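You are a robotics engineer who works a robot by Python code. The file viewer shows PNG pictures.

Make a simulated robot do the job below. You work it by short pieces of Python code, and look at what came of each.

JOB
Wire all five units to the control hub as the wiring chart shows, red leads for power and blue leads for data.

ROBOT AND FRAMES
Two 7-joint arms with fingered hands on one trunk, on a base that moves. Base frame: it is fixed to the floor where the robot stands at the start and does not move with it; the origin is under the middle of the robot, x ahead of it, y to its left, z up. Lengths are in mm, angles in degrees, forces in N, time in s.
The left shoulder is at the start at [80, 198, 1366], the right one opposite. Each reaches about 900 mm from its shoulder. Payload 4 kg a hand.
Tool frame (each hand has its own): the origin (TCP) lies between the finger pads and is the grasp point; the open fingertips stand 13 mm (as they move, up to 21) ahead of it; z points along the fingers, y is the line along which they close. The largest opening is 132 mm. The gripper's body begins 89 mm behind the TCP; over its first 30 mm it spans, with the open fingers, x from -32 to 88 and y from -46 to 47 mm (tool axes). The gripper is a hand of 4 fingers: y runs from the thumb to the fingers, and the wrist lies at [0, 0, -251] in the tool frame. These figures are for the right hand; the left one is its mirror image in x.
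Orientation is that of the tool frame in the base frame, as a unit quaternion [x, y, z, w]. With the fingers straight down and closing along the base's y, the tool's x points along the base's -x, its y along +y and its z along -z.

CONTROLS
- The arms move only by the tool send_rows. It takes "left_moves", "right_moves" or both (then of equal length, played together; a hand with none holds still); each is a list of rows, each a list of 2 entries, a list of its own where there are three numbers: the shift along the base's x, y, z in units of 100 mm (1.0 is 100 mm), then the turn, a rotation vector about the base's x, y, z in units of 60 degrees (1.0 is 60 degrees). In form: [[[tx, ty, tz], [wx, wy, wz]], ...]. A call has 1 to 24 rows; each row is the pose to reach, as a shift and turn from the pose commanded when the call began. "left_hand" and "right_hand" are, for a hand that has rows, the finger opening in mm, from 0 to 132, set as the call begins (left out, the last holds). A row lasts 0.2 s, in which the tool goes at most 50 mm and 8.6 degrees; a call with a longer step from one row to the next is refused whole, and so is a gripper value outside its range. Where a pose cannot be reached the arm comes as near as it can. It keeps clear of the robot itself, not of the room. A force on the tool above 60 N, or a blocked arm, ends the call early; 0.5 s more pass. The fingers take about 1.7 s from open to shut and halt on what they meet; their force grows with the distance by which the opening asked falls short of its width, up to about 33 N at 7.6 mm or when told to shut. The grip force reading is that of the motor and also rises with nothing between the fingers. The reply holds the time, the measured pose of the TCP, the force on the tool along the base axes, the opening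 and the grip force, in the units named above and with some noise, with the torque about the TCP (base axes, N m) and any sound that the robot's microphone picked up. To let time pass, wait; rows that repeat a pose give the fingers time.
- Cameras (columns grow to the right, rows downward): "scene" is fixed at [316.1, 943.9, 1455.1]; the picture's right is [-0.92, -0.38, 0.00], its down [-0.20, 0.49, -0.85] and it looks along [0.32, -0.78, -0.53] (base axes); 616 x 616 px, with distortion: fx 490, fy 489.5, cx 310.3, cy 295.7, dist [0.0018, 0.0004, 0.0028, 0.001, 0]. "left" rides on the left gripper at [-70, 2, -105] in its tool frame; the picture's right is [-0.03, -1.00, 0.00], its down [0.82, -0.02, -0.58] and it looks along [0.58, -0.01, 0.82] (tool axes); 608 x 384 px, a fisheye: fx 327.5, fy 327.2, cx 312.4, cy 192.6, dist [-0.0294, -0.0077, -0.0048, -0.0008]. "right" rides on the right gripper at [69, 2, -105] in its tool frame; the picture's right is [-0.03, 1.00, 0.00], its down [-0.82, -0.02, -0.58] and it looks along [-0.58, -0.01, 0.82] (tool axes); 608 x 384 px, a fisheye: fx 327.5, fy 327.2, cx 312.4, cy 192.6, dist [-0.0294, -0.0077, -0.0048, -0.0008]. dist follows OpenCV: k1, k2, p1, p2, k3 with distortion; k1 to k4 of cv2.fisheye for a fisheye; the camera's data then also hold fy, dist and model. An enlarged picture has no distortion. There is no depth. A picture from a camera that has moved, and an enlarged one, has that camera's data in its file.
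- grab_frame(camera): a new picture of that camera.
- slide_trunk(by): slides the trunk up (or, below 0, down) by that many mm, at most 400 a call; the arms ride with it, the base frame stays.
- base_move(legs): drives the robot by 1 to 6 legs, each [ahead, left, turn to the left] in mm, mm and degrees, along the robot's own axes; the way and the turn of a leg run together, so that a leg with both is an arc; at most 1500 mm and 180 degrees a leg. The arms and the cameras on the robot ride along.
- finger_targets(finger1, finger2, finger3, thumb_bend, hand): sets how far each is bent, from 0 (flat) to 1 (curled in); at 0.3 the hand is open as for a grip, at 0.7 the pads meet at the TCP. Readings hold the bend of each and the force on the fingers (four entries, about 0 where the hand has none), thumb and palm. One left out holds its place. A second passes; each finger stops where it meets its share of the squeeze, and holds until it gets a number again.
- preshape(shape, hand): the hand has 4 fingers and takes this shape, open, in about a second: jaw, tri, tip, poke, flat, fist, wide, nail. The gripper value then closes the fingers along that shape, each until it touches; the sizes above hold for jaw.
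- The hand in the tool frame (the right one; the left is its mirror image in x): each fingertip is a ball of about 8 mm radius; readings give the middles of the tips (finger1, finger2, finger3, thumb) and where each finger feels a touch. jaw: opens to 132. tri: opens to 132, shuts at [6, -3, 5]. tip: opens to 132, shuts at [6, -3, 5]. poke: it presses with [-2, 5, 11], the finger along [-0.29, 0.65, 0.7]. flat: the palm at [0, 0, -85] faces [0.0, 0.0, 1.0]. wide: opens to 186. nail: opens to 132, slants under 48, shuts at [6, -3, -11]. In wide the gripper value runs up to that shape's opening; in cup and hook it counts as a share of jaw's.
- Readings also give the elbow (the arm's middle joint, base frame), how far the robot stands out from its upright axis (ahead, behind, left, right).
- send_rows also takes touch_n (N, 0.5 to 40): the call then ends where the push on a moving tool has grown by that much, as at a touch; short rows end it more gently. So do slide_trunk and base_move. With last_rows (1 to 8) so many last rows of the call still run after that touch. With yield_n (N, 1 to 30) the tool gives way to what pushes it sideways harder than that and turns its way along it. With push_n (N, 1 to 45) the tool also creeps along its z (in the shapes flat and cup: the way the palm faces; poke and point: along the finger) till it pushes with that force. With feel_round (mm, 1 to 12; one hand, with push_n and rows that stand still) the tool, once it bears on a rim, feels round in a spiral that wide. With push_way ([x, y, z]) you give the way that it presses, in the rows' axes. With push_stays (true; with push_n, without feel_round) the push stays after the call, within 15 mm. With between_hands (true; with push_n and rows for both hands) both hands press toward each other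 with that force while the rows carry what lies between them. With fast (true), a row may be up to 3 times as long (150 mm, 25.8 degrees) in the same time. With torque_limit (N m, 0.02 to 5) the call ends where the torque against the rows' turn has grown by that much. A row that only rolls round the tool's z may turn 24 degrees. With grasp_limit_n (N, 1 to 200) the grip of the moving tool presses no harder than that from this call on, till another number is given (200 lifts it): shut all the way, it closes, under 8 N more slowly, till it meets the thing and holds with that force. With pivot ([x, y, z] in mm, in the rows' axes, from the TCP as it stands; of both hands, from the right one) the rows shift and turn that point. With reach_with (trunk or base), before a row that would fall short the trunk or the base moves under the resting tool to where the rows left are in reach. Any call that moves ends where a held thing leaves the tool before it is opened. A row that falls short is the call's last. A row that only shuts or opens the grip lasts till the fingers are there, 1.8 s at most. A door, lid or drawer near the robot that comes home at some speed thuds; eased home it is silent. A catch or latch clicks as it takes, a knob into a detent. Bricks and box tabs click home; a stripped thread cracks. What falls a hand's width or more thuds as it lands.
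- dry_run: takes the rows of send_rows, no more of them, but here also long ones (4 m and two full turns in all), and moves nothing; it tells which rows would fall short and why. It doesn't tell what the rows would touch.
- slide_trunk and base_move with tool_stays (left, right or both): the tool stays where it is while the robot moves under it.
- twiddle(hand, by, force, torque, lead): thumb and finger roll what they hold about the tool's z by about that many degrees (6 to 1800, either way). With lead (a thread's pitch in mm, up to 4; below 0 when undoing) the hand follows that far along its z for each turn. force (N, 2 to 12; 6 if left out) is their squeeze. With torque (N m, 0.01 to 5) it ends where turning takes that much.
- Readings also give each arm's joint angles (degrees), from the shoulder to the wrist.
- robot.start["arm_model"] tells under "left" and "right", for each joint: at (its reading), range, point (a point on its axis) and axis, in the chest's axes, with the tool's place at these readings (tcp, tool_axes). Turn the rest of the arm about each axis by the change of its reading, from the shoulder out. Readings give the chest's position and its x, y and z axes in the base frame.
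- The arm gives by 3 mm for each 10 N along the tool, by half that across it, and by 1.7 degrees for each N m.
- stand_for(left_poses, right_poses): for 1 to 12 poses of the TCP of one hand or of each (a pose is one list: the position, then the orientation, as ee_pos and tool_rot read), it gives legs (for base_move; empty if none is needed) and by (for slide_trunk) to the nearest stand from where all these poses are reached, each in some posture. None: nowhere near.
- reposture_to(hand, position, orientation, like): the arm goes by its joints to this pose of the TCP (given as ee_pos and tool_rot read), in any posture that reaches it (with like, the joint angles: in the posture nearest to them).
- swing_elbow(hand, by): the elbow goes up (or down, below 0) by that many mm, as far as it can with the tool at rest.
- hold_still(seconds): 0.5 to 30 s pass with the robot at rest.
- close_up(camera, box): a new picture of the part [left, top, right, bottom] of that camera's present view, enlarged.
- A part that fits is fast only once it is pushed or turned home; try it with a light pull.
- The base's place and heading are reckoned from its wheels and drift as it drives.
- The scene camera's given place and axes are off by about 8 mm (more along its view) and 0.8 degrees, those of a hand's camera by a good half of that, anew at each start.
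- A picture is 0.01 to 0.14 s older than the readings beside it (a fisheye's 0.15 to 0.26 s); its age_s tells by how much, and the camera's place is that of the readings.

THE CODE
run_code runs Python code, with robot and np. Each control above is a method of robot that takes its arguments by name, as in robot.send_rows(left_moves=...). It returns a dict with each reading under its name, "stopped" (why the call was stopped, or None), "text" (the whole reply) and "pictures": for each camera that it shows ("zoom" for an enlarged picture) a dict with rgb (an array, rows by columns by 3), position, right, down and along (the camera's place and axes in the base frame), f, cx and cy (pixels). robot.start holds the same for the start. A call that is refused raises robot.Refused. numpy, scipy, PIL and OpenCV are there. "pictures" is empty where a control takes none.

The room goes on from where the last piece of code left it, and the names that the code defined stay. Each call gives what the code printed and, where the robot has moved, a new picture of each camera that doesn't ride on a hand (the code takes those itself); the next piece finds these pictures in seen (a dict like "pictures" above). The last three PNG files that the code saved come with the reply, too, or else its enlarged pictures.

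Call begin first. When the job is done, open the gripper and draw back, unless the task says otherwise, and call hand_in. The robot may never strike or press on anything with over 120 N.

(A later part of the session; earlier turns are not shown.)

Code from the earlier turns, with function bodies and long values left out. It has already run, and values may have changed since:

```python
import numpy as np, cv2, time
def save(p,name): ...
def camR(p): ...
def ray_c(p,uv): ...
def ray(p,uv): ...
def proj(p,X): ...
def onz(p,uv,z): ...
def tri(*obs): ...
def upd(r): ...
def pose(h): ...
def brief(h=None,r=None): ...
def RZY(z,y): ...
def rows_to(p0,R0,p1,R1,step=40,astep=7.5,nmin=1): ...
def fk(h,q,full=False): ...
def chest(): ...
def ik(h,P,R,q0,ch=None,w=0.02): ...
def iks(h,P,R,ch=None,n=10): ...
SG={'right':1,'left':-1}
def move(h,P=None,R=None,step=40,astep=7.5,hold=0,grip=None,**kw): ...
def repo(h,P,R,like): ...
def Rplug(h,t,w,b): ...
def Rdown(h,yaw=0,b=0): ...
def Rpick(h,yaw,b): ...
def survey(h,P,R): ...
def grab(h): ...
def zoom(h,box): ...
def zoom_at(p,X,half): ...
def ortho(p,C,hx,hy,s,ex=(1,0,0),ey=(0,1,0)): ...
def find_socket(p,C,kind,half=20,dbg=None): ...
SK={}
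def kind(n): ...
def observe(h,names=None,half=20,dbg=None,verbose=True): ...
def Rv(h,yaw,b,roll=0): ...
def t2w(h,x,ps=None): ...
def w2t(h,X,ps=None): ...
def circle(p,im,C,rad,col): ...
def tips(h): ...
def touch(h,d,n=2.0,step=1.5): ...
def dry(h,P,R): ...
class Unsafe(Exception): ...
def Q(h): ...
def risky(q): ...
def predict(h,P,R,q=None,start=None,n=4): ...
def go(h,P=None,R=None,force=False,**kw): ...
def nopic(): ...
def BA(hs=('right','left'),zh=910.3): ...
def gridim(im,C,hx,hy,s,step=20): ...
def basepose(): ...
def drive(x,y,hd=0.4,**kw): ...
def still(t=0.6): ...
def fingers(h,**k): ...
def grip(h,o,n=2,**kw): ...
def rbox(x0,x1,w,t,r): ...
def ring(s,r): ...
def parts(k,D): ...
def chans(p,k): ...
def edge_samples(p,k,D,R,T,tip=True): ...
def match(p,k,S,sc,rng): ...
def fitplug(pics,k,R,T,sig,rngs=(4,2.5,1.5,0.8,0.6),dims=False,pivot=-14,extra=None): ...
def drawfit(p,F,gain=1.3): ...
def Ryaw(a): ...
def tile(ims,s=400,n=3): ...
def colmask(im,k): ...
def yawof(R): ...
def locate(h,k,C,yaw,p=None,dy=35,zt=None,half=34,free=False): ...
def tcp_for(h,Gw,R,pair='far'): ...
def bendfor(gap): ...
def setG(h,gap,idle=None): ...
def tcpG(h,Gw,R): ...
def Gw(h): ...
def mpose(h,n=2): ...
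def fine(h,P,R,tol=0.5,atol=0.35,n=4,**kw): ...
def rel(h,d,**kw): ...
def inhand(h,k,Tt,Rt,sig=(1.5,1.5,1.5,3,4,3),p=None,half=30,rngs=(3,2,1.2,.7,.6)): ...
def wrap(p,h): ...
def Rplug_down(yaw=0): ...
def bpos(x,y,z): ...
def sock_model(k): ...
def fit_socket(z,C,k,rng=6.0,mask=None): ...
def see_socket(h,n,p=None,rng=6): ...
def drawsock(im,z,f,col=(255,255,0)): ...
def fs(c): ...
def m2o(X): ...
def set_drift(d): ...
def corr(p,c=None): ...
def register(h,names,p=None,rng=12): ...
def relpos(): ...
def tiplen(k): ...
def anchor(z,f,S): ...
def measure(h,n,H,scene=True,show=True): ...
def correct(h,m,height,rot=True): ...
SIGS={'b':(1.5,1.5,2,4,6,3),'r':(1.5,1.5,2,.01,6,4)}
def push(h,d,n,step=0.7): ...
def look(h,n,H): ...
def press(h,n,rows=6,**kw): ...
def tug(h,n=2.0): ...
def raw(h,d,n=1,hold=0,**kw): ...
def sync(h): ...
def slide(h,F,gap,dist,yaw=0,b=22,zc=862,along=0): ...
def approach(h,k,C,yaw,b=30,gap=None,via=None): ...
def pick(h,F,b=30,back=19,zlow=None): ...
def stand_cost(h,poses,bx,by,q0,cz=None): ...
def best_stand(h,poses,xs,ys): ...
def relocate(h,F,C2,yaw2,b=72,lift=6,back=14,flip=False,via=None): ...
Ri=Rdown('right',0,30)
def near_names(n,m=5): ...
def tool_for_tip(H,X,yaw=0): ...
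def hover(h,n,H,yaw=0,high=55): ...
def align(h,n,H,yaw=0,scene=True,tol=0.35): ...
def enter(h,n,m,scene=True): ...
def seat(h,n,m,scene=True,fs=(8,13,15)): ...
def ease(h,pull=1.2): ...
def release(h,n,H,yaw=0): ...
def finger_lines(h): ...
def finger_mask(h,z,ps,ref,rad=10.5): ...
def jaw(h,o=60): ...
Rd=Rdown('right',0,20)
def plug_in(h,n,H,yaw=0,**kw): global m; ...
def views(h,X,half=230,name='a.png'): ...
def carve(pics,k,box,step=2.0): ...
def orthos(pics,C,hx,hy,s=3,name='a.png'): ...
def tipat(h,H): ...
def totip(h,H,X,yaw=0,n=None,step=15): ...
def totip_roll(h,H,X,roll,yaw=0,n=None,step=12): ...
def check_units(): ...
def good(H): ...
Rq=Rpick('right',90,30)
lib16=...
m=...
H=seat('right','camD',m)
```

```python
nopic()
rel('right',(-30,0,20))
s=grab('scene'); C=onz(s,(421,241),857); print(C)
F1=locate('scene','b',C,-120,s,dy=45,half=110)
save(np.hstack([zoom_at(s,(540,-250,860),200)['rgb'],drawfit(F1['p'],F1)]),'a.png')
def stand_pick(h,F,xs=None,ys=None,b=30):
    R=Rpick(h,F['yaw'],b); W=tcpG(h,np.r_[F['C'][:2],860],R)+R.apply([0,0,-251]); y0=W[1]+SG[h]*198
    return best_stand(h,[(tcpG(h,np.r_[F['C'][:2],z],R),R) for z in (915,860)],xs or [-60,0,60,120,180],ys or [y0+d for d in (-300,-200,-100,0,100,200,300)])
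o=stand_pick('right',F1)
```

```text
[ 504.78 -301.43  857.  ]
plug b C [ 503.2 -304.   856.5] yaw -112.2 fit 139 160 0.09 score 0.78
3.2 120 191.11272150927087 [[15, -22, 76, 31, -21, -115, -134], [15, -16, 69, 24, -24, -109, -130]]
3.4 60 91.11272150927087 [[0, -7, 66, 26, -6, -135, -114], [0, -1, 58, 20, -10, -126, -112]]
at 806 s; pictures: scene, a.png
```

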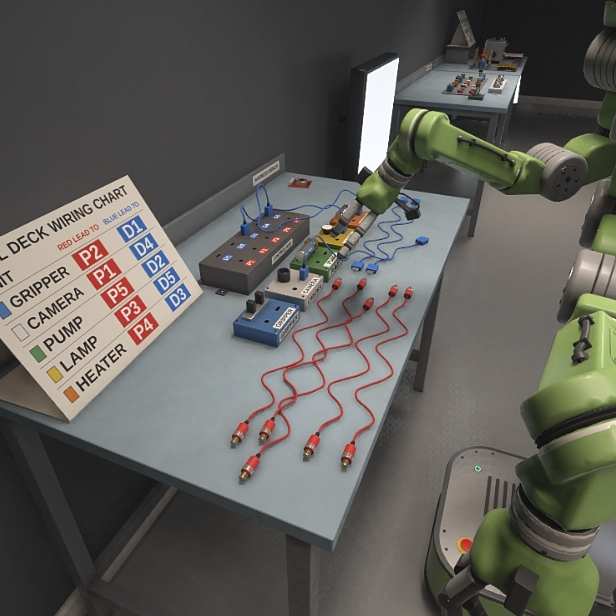

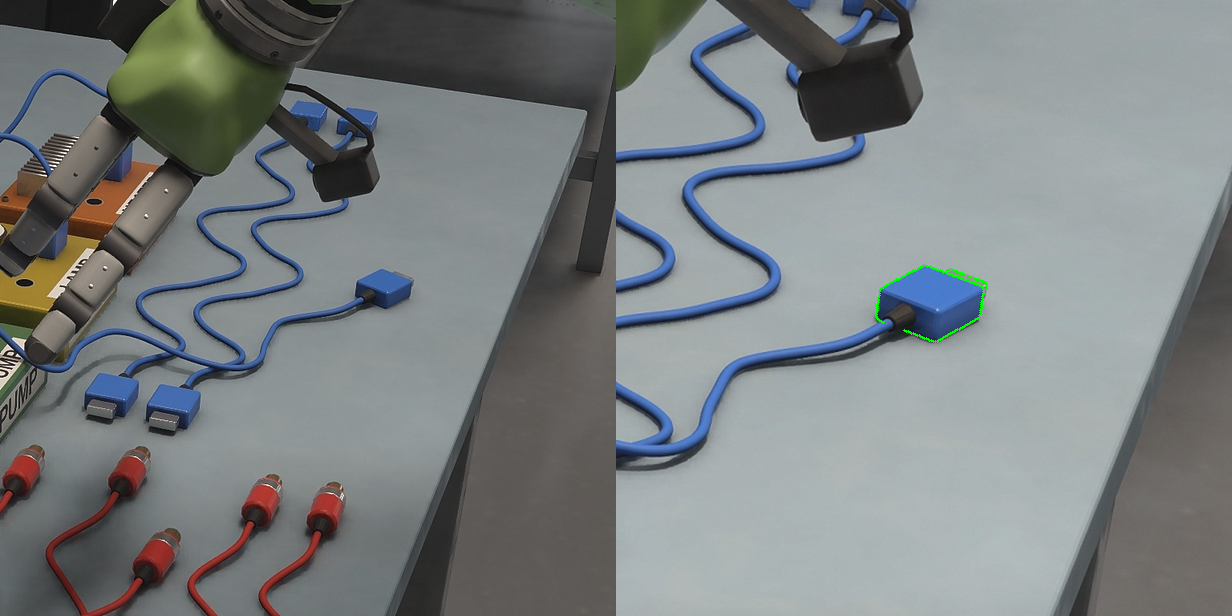

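```python
nopic()
go('right',(560,-200,1020),Rdown('right',0,10))
drive(70,90)
F1=approach('right','b',F1['C'],F1['yaw'],gap=35); brief('right')
H=pick('right',F1,back=20.5); good(H)
rel('right',(20,20,120),step=25)
go('right',tcpG('right',(620,-100,1080),Ri),Ri,step=25)
drive(190,-60); go('right',tcpG('right',(790,-130,1080),Ri),Ri,step=25); still()
p=grab('right'); H=inhand('right','b',H['Tt'],H['Rt'],sig=SIGS['b'],p=p); register('right',['P5','P3','P2','D2'],p,14); views('right',(820,-80,980),250); brief('right')
```

```text
base [74.5, 84.1, 1.3] None
plug b C [ 503.3 -305.6  856.5] yaw -114.0 fit 148 149 0.11 score 0.91
right t 816.9 pos [504.2, -307.0, 934.8] z [-0.329, -0.801, -0.5] y [-0.925, 0.379, 0.002] F [0.1, 1.1, -0.2] T [0.01, -0.01, 0.03] open 186.6 gf 0.0 ff [0.1, 0.0, 0.0, 0.1, 0.1, 0.0] J [0.8, -9.6, 61.1, 34.8, -5.0, -137.3, -113.0] stop None
plug b C [ 502.8 -304.6  856.5] yaw -113.8 fit 148 148 0.05 score 0.94
corr [ -1.   -1.6 -14. ]
plug b C [ 501.6 -306.5  856.6] yaw -113.9 fit 148 148 0.01 score 0.92
touched False Gz 860.7 G in plug [-18.9  -0.1   3.4] [0.0, 0.0, 0.0, 0.1]
forces [0.0, 10.6, 10.7, 0.0] [[-18.3, 18.0, 4.0], [-17.4, -17.7, 4.0]]
inhand G@ [-17.1   0.2   2.3] b 28.5 side -0.1 dx [-1.8 -0.3  1.1 -0.1  0.7 -0.1  0. ] fit 99 99 0.01
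inhand G@ [-17.1   0.2   2.2] b 28.3 side -0.1 dx [-0.  -0.   0.1  0.1  0.2  0.   0. ] fit 99 99 0.01
base [191.2, -51.4, 1.1] None
inhand G@ [-17.1   0.2   2.6] b 32.6 side -0.2 dx [ 0.2  0.  -0.5 -0.2 -4.3  0.1  0. ] fit 93 95 0.02
drift [3.06 0.5  0.29] ['P5', 'P3', 'P2', 'D2'] res 0.18
right t 837.5 pos [770.9, -128.6, 1077.1] z [0.499, -0.003, -0.867] y [-0.001, 1.0, -0.004] F [-1.0, 0.6, -0.7] T [0.01, 0.03, -0.03] open 186.8 gf 10.9 ff [0.0, 10.7, 10.7, 0.0, 0.0, 0.0] J [-16.7, -17.2, 83.4, 58.6, 31.0, -118.2, -35.6] stop None
at 837 s; pictures: scene, a.png
```

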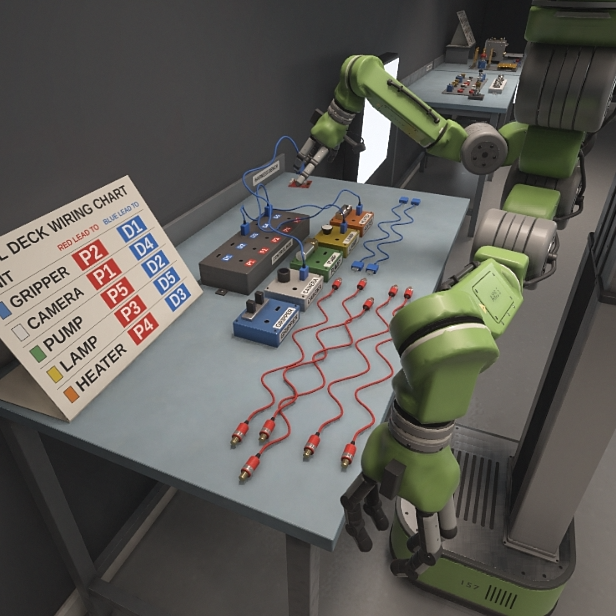

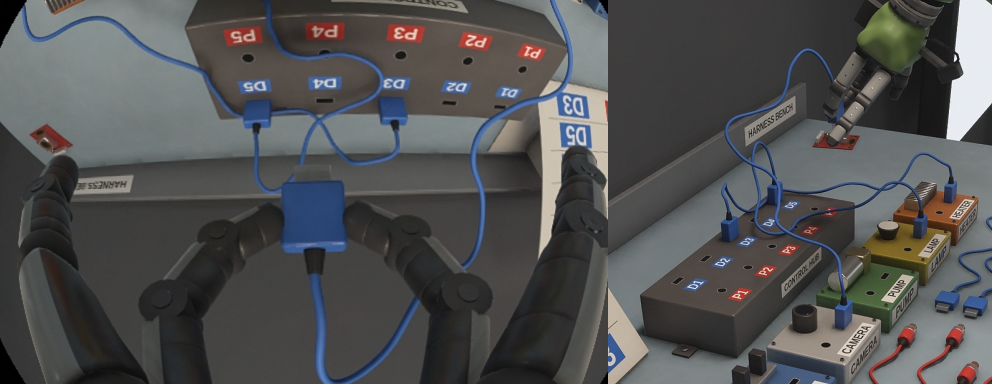

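```python
nopic()
totip('right',H,(868,-120,1000),step=20); still(); sync('right'); views('right',(880,-100,960),170,'b.png')
r=totip('right',H,(868,-120,924),n=3); still(); views('right',(880,-100,950),150,'c.png')
r=totip('right',H,SK['D4']+[-3,0,10],n=3); still(); views('right',(880,-100,950),150,'d.png')
```

```text
at [ 866.5 -119.9  924.2] stopped False [-1.2, 0.2, -0.3]
at [ 906.8 -118.2  922.6] stopped False [0.2, 0.4, -0.2]
at 850 s; pictures: scene, b.png, c.png, d.png
```

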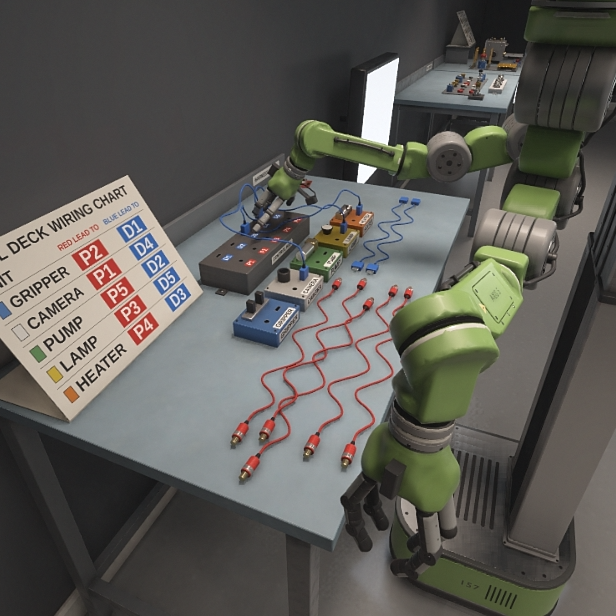

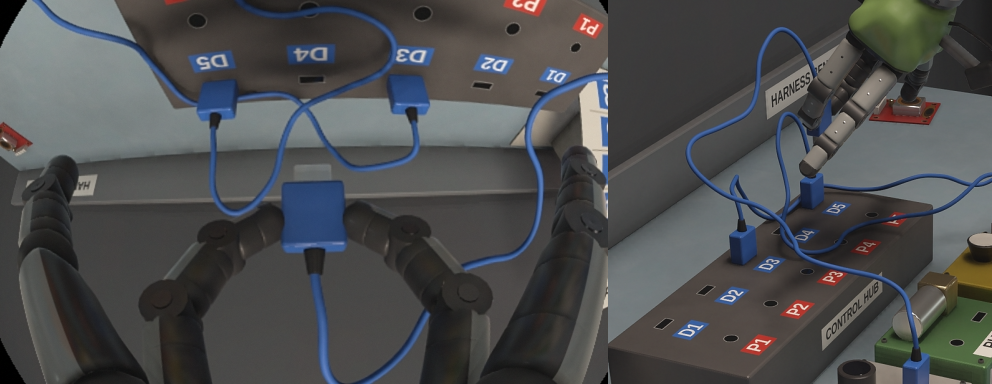

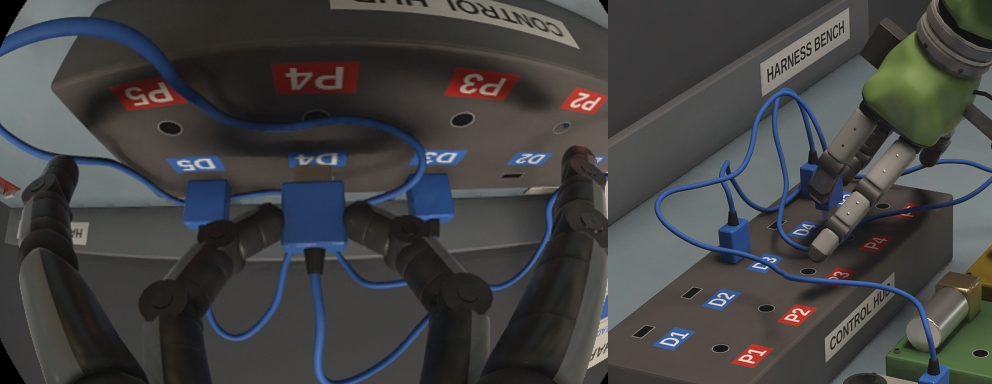

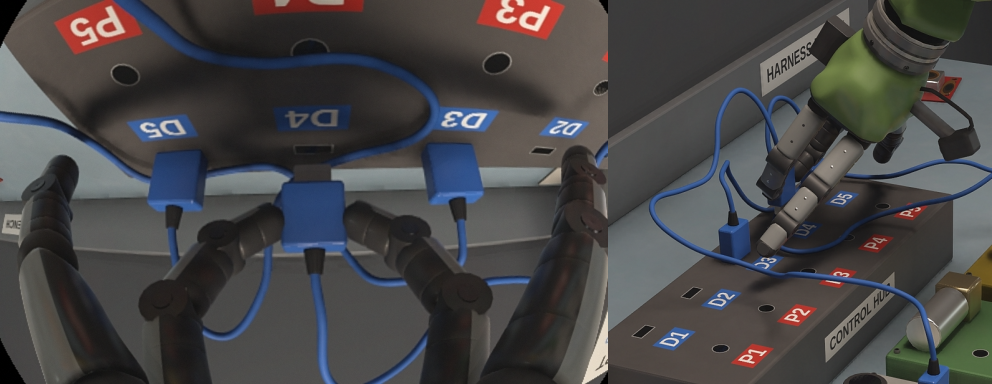

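```python
nopic()
m=measure('right','D4',H)
p=grab('right'); save(tile([zoom_at(p,SK['D4']+[0,5,12],45)['rgb'],zoom_at(grab('scene'),SK['D4']+[0,0,18],100)['rgb']],500),'b.png')
```

```text
tip [-5.5, -0.5, 12.0] tilt [0.1, 0.1, 0.4] sock 48 edges [96, 57] slide 0.4
at 850 s; pictures: scene, a.png, b.png
```

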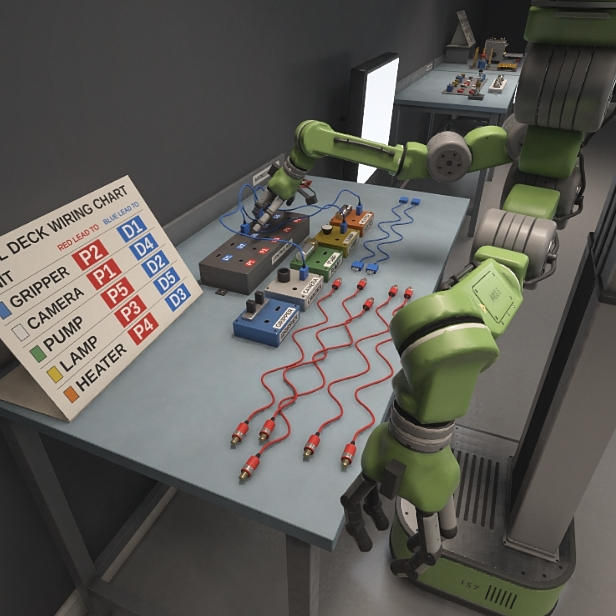

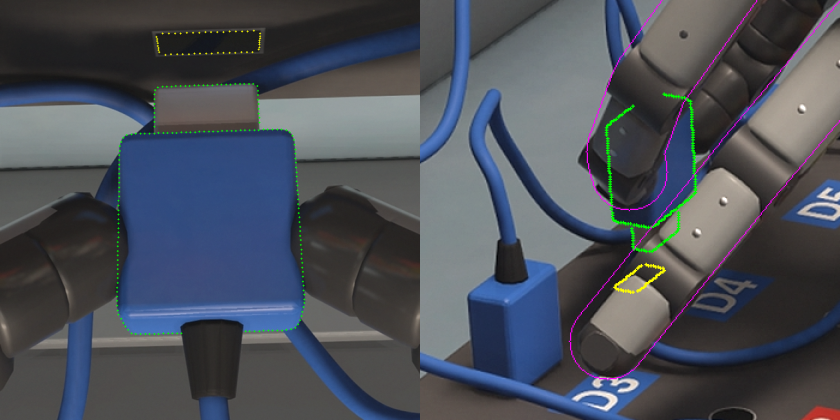

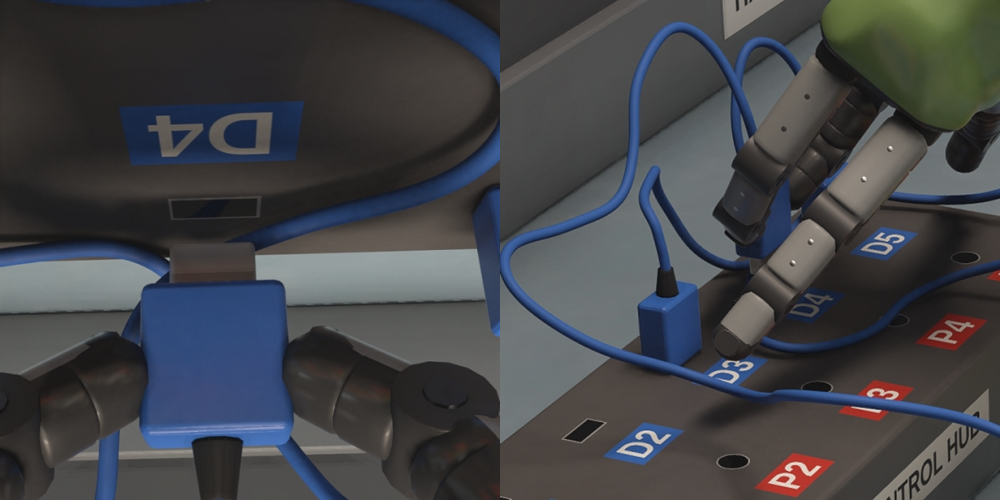

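```python
nopic()
sync('right'); totip('right',H,(868,-120,926),step=10); totip('right',H,(850,-120,990)); 
def trace(h,poses,Cc,box,k='b',half=80,step=1.5):
    pics=[]
    for f in poses:
        f(); still(); p=grab(h); pics.append(zoom_at(p,Cc,half))
    pics.append(zoom_at(grab('scene'),Cc,half*1.6))
    g=carve(pics,k,box,step); return g,pics
def plot_trace(g,box,s=3):
    (x0,x1),(y0,y1),(z0,z1)=box; im=np.full((int((x1-x0)*s),int((y1-y0)*s),3),40,np.uint8); g=g[np.argsort(g[:,2])]
    col=cv2.applyColorMap(np.clip((g[:,2]-910)/100*255,0,255).astype(np.uint8)[:,None],cv2.COLORMAP_TURBO)[:,0,::-1]
    for n in SK: cv2.circle(im,(int((y1-SK[n][1])*s),int((x1-SK[n][0])*s)),int(6*s),(200,200,200),1)
    for q,c in zip(g,col): cv2.circle(im,(int((y1-q[1])*s),int((x1-q[0])*s)),2,tuple(map(int,c)),-1)
    for i in range(11):
        c=cv2.applyColorMap(np.array([[int(i*25.5)]],np.uint8),cv2.COLORMAP_TURBO)[0,0,::-1]; cv2.putText(im,str(910+10*i),(50+i*32,im.shape[0]-6),0,0.4,tuple(map(int,c)),1,cv2.LINE_AA)
    return gridim(im,((x0+x1)/2,(y0+y1)/2),(x1-x0)/2,(y1-y0)/2,s)
box=[(820,980),(-220,-20),(914,1030)]
g,pics=trace('right',[lambda:totip('right',H,(840,-60,1050),step=25),lambda:totip('right',H,(850,-170,1050),step=25)],(900,-120,950),box)
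save(np.hstack([plot_trace(g,box),cv2.resize(pics[1]['rgb'],(480,480))]),'a.png')
```

```text
at 858 s; pictures: scene, a.png
```

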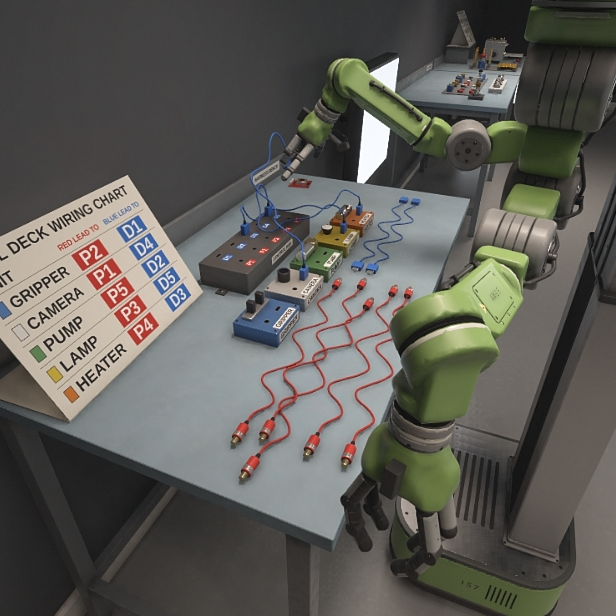

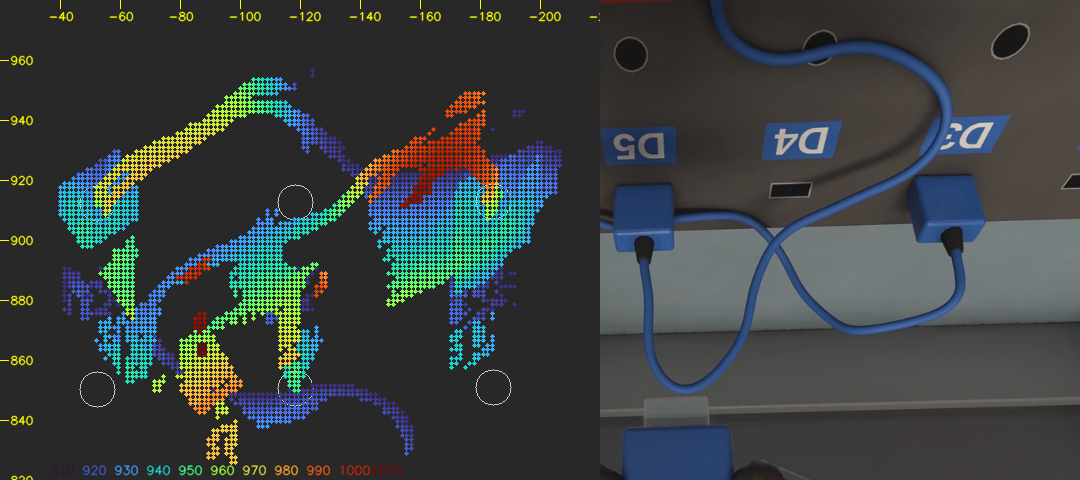

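```python
nopic()
totip('right',H,(965,-125,1035),step=20); sync('right')
r=totip('right',H,(965,-125,985),n=3); r=totip('right',H,(965,-125,952),n=3); still(); views('right',(920,-120,970),150,'b.png')
r=totip('right',H,(912,-120,952),n=3); still(); views('right',(900,-120,960),150,'c.png')
r=totip('right',H,SK['D4']+[0,0,11],n=3); still(); views('right',(890,-110,950),130,'d.png')
```

```text
at [ 964.1 -121.6  982.5] stopped False [0.2, -0.6, -1.1]
at [ 962.8 -122.7  950. ] stopped False [0.4, 0.2, 0.0]
at [ 910.7 -119.2  951.6] stopped False [-1.6, -0.3, -1.4]
at [ 911.9 -118.   921.5] stopped False [0.1, 0.4, 0.1]
at 876 s; pictures: scene, b.png, c.png, d.png
```

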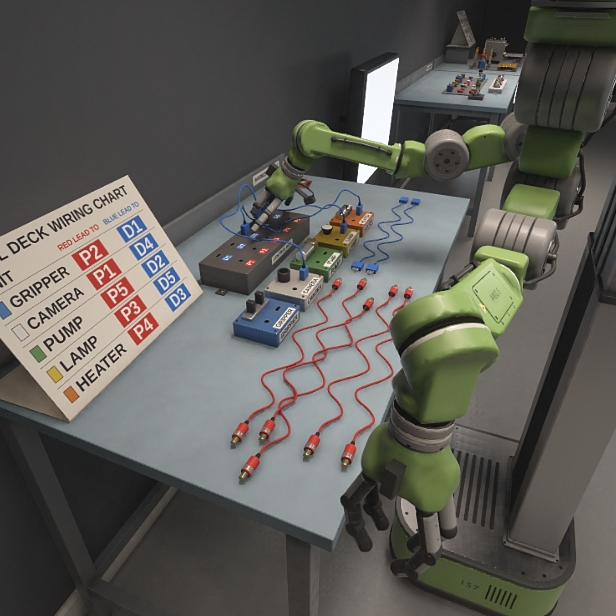

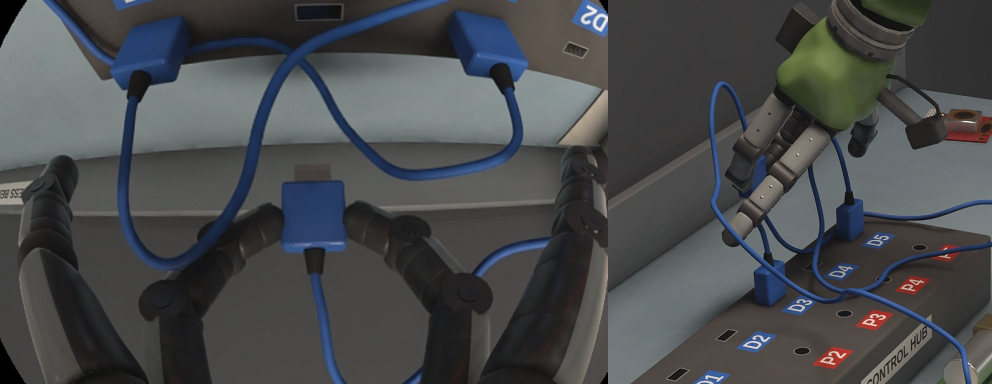

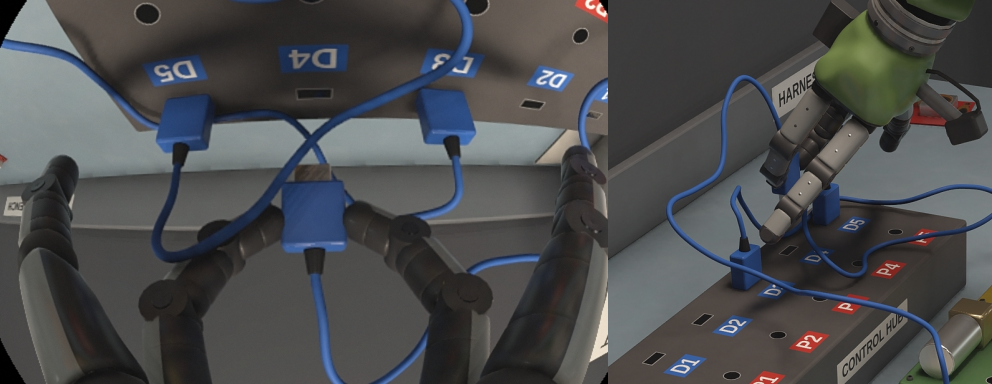

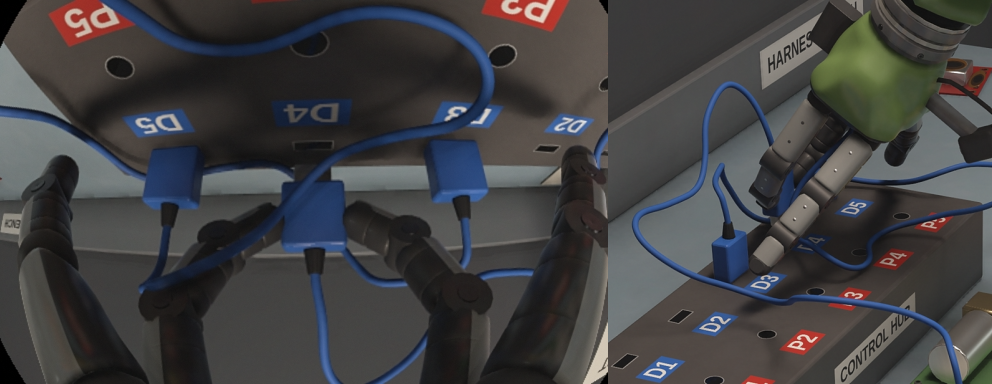

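```python
nopic()
m=align('right','D4',H,first=False)
p=grab('right'); save(tile([zoom_at(p,SK['D4']+[0,5,12],45)['rgb'],zoom_at(grab('scene'),SK['D4']+[0,0,18],100)['rgb']],450),'b.png')
```

```text
tip [-0.8, -0.5, 11.0] tilt [-0.2, 0.3, 0.2] sock 48 edges [90, 37] slide -3.1
tip [0.4, 0.6, 3.8] tilt [-0.2, 0.8, 0.5] sock 48 edges [88, 41] slide -0.6
tip [-0.1, -0.2, 5.3] tilt [-0.2, 0.4, 0.5] sock 48 edges [91, 35] slide -2.1
at 880 s; pictures: scene, a.png, b.png
```

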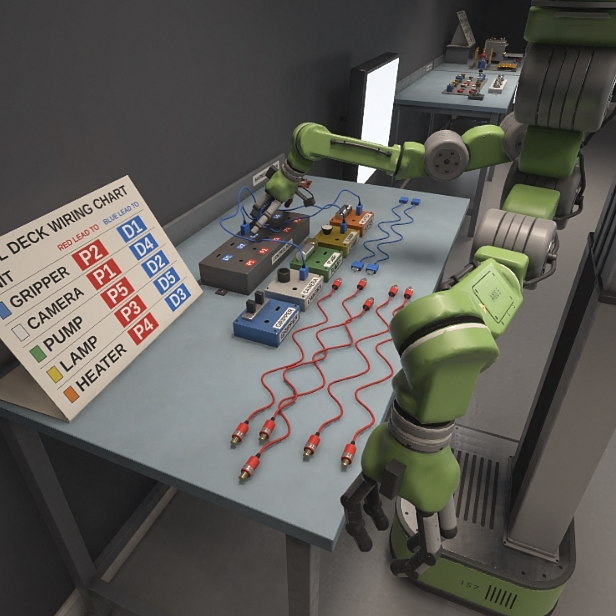

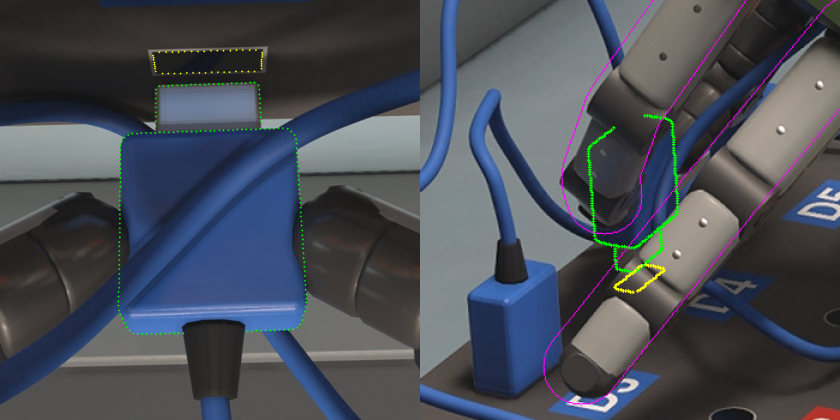

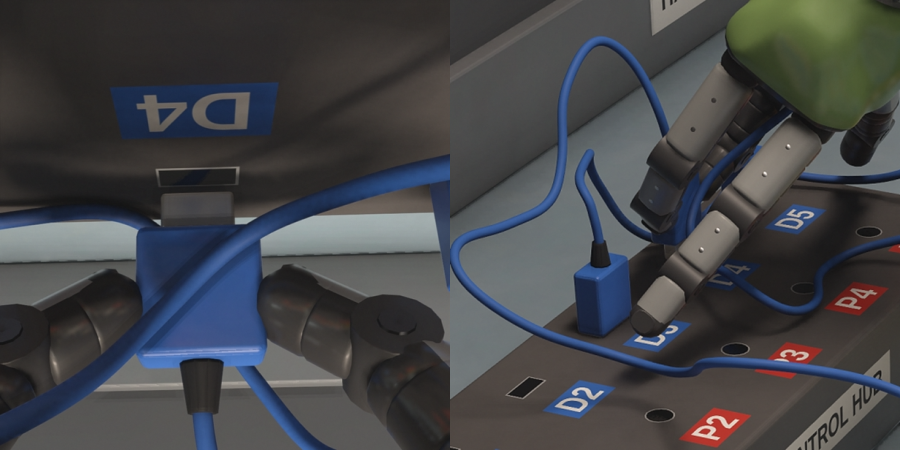

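```python
nopic()
m=enter('right','D4',m); H=seat('right','D4',m)
```

```text
down True [0.9, -0.3, 1.0]
press 3 None [ 0.2  0.4 -0.4] [0.1, -1.9, 2.1] [0.1, 11.2, 12.1, 0.0] []
tip [-0.4, 0.4, -1.6] tilt [-0.9, 0.9, -0.2] sock 30 edges [83, 31] slide -2.1
press 8 [-0.4, 0.7, 6.9] [] None
tip [-0.4, 0.2, -3.7] tilt [-0.5, 0.6, -0.2] sock 32 edges [82, 31] slide -4.6
press 13 [-0.7, 0.0, 12.0] [] None
tip [-0.2, 0.3, -5.1] tilt [-0.2, -1.2, 0.1] sock 33 edges [86, 50] slide -0.4
press 15 [-1.7, -0.4, 14.4] ['heard: snap'] None
inhand G@ [-14.9  -0.2   2.1] b 34.3 side 0.1 dx [-0.1  0.1 -0.2 -0.2 -2.  -0.4  0. ] fit 87 89 0.02
shoulder above top [-0.4  0.   0.3]
at 891 s; pictures: scene, a.png
```

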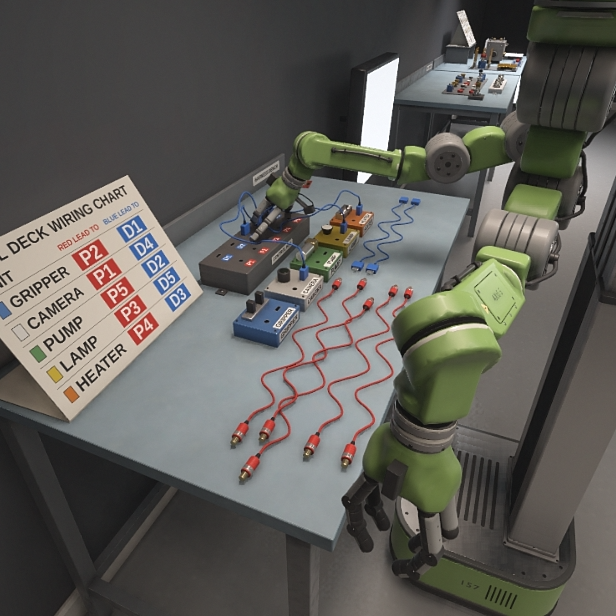

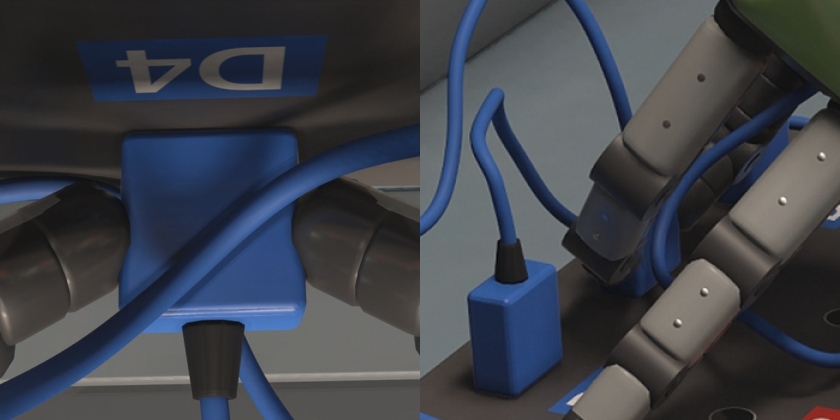

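```python
nopic()
release('right','D4',H)
rel('right',(-30,0,40),step=15,touch_n=3); still(); views('right',(860,-40,960),220)
```

```text
ease [(14.59, 919.3), (10.46, 919.7), (6.16, 918.3), (1.97, 919.6), (0.48, 919.9), (-0.59, 919.9), (-3.1, 920.4)]
inhand G@ [-16.9   0.4   2.7] b 33.8 side 0.1 dx [ 2.  -0.6 -0.6  0.1  0.5 -0.1  0. ] fit 85 88 0.02
shoulder above top [-0.1 -0.5  0.5]
at 908 s; pictures: scene, a.png
```

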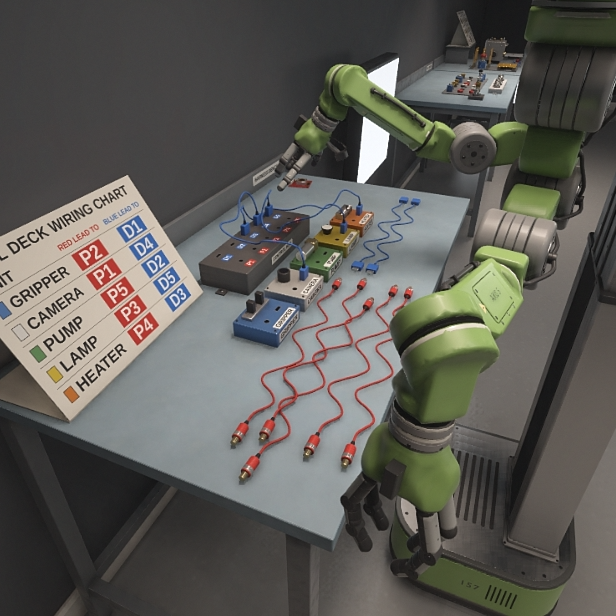

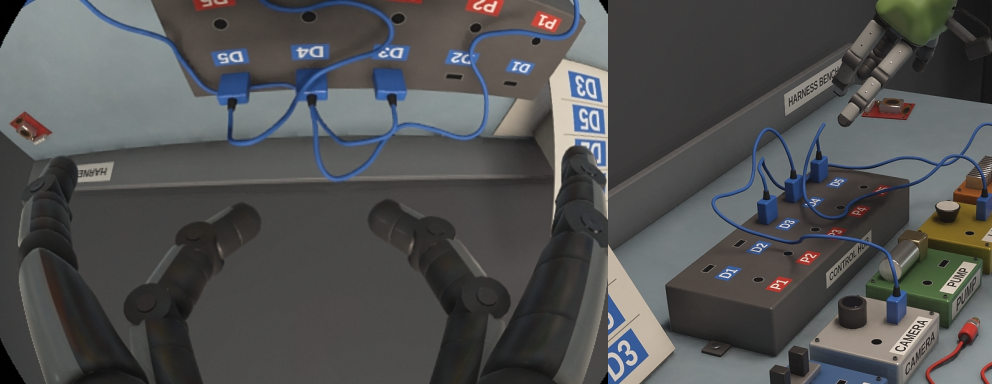

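```python
nopic()
jaw('right'); go('right',(720,-30,1060),Rd)
drive(110,-250)
go('right',tcp_for('right',(566,-98,910),Rd,'near'),Rd); still(); brief('right')
p=grab('right'); save(p,'a.png')
F1=locate('right','b',(582,-99),90,p); F2=locate('right','b',(619,-99),90,p)
```

```text
base [105.4, -256.7, 1.5] None
right t 917.6 pos [584.2, -94.6, 922.8] z [0.343, -0.004, -0.939] y [0.003, 1.0, -0.004] F [1.2, 0.4, 0.9] T [-0.01, -0.01, 0.01] open 59.4 gf 0.0 ff [0.0, 0.0, 0.0, 0.0, 0.0, 0.0] J [-47.9, -2.7, 67.5, 35.8, 18.4, -106.0, -7.9] stop None
plug b C [580.1 -99.4 856.5] yaw 90.4 fit 164 169 0.05 score 0.92
plug b C [618.  -98.2 856.5] yaw 90.3 fit 154 154 0.06 score 0.91
at 918 s; pictures: scene, a.png
```

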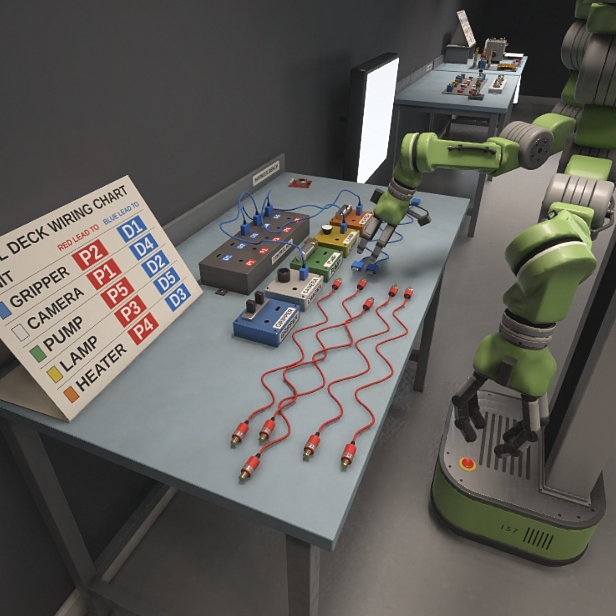

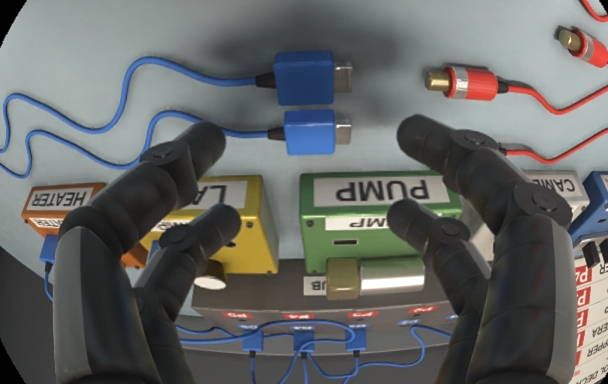

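```python
nopic()
slide('right',F1,12,55,along=-6)
p=grab('right'); F1=locate('right','b',F1['C']-[53,0,0],105,p)
rel('right',(0,0,30))
o=stand_pick('right',F1,xs=[105,160],ys=[-330,-257])
if o[1]!=105 or o[2]!=-257: drive(o[1],o[2])
F1=approach('right','b',F1['C'],F1['yaw'],gap=35); brief('right')
```

```text
slide: stopped down True z 870.7 stopped across False [0.7, -0.6, 0.9]
plug b C [ 528.1 -106.1  856.5] yaw 110.7 fit 136 145 0.07 score 0.89
1.2 160 -257 [[-22, -23, 81, 25, 92, -103, 27], [-22, -17, 71, 22, 91, -98, 18]]
4.0 160 -330 [[-31, -13, 72, 25, 88, -93, 28], [-31, -7, 63, 19, 88, -88, 18]]
base [163.1, -255.2, 1.6] None
plug b C [ 528.9 -105.2  856.5] yaw 110.9 fit 147 148 0.09 score 0.81
right t 940.5 pos [528.1, -107.5, 934.4] z [-0.305, 0.81, -0.501] y [0.936, 0.351, -0.002] F [-0.2, 0.0, 0.0] T [0.01, -0.01, 0.0] open 183.9 gf 0.1 ff [0.0, 0.0, 0.0, 0.1, 0.1, 0.0] J [-19.6, -27.1, 85.4, 24.2, 92.8, -103.6, 26.1] stop None
at 940 s; pictures: scene, a.png
```

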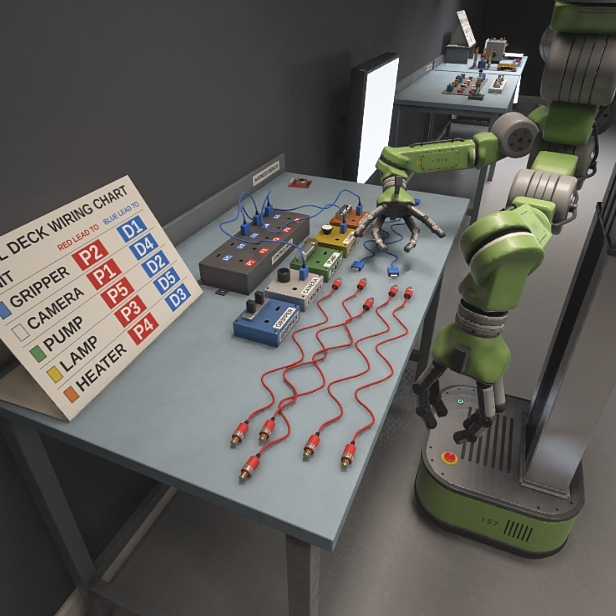

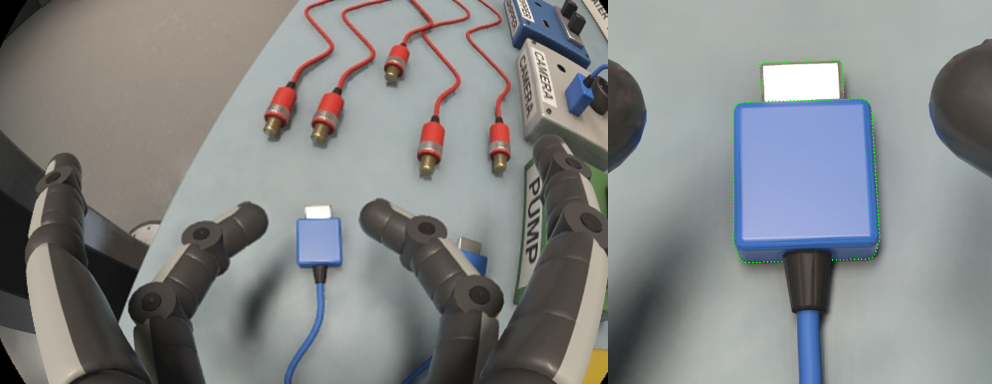

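```python
nopic()
H=pick('right',F1,back=21); good(H)
go('right',tcpG('right',(520,-100,950),Rq),Rq,step=20)
sync('left'); go('left',bpos(30,660,950),Rdown('left',92,10)); brief('left')
drive(125,145); still()
go('right',tcpG('right',(560,220,1000),Rq),Rq,step=25)
go('right',tcpG('right',(650,195,1005),Ri),Ri,step=25)
H=hover('right','gripD',H); brief('right')
```

```text
plug b C [ 529.2 -104.2  856.5] yaw 110.8 fit 148 148 0.06 score 0.92
corr [  0.7   2.  -16.3]
plug b C [ 528.6 -105.3  857.1] yaw 110.8 fit 149 149 0.01 score 0.93
touched True Gz 859.2 G in plug [-20.   -1.2   3. ] [0.1, 0.0, 0.0, 0.0]
forces [0.0, 10.9, 10.9, 0.1] [[-17.9, 17.8, 3.8], [-17.6, -18.3, 4.1]]
inhand G@ [-18.3   0.    2.2] b 28.7 side 0.1 dx [-1.7 -1.3  0.8 -0.4  0.2  0.2  0. ] fit 96 96 0.01
inhand G@ [-18.4   0.    2.1] b 27.8 side -0.1 dx [0.  0.  0.1 0.2 0.9 0.2 0. ] fit 101 101 0.01
left t 954.9 pos [192.2, 403.0, 949.3] z [-0.004, 0.173, -0.985] y [0.999, 0.035, 0.002] F [0.3, 0.2, -0.2] T [0.01, 0.01, 0.01] open 24.0 gf 0.1 ff [0.0, 0.0, 0.0, 0.0, 0.1, 0.1] J [94.3, -19.1, 85.6, 39.0, 40.4, -117.7, -54.2] stop None
base [131.2, 133.4, 1.5] None
Traceback (most recent call last):
  File "code101", line 7, in <module>
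    go('right',tcpG('right',(560,220,1000),Rq),Rq,step=25)
    ~~^^^^^^^^^^^^^^^^^^^^^^^^^^^^^^^^^^^^^^^^^^^^^^^^^^^^
Unsafe: [([-21.0, -50.0, 92.0, 49.0, 83.0, -85.0, 37.0], 0), ([-17.0, -47.0, 92.0, 48.0, 85.0, -91.0, 39.0], 0), ([-13.0, -43.0, 92.0, 47.0, 88.0, -96.0, 41.0], 0), ([-10.0, -39.0, 92.0, 44.0, 90.0, -101.0, 43.0], 0)]
at 959 s; pictures: scene, a.png
```

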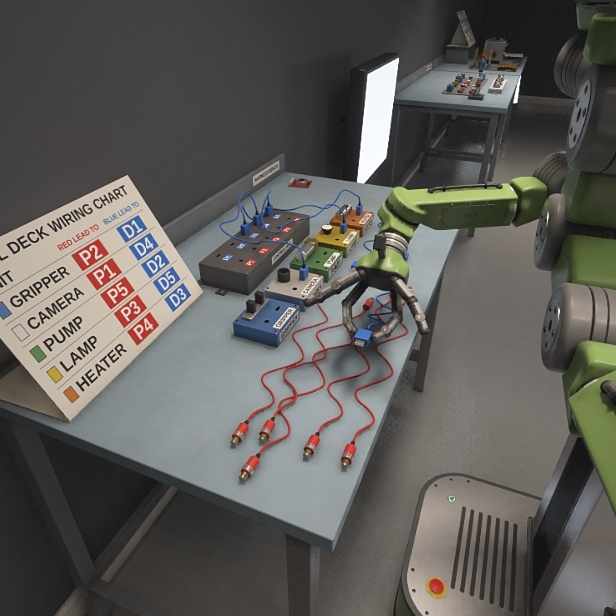

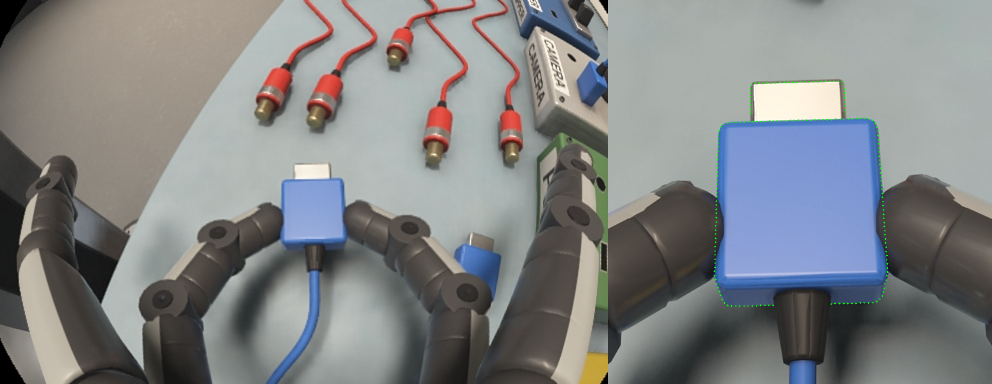

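```python
nopic()
go('right',tcpG('right',(645,205,1005),Ri),Ri,step=25)
H=hover('right','gripD',H); brief('right')
```

```text
inhand G@ [-18.5   0.1   2.4] b 29.9 side 0.0 dx [ 0.2  0.  -0.3  0.4 -2.1 -0.1  0. ] fit 100 100 0.02
drift [ 2.18 -1.07  0.37] ['gripD', 'gripP', 'camP'] res 0.15
right t 967.1 pos [664.1, 193.6, 964.0] z [0.471, 0.003, -0.882] y [-0.006, 1.0, 0.0] F [-0.8, 0.5, -0.7] T [-0.02, -0.01, -0.02] open 186.1 gf 10.7 ff [0.1, 10.9, 10.9, 0.0, 0.1, 0.0] J [-35.9, -16.1, 77.0, 46.0, 14.8, -101.1, -23.3] stop None
at 967 s; pictures: scene, a.png
```

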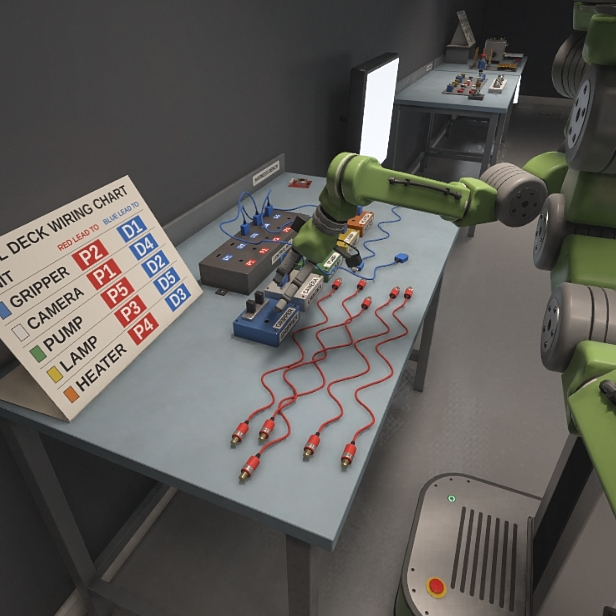

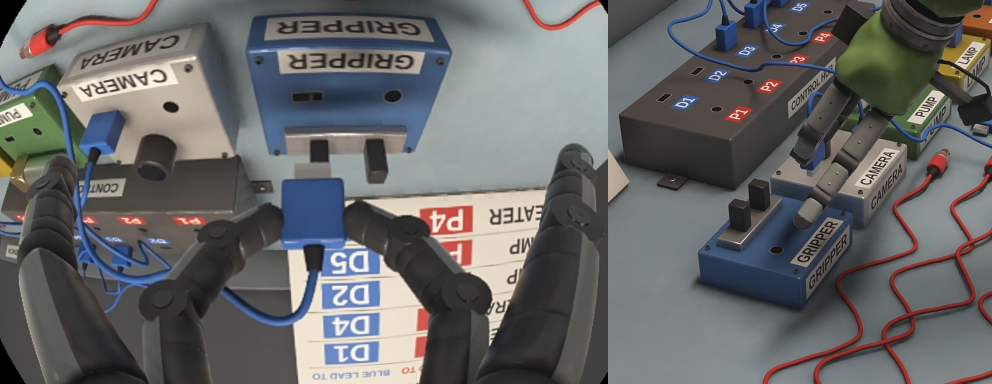

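```python
nopic()
m=align('right','gripD',H)
```

```text
tip [0.2, 1.9, 9.6] tilt [0.0, 1.3, -0.1] sock 48 edges [95, 86] slide -0.2
tip [-0.2, -0.5, 3.9] tilt [0.2, -0.2, 0.2] sock 33 edges [99, 80] slide 0.6
tip [-1.1, -0.3, 4.8] tilt [0.1, 0.1, 0.3] sock 46 edges [98, 82] slide -1.2
tip [0.3, -0.9, 4.0] tilt [0.4, -0.1, 0.3] sock 47 edges [99, 80] slide -0.0
tip [-0.4, 1.9, 4.2] tilt [0.2, 0.3, 0.1] sock 48 edges [98, 82] slide -0.3
tip [0.6, 0.1, 4.8] tilt [0.2, 0.1, 0.2] sock 42 edges [98, 79] slide -0.6
at 977 s; pictures: scene, a.png
```

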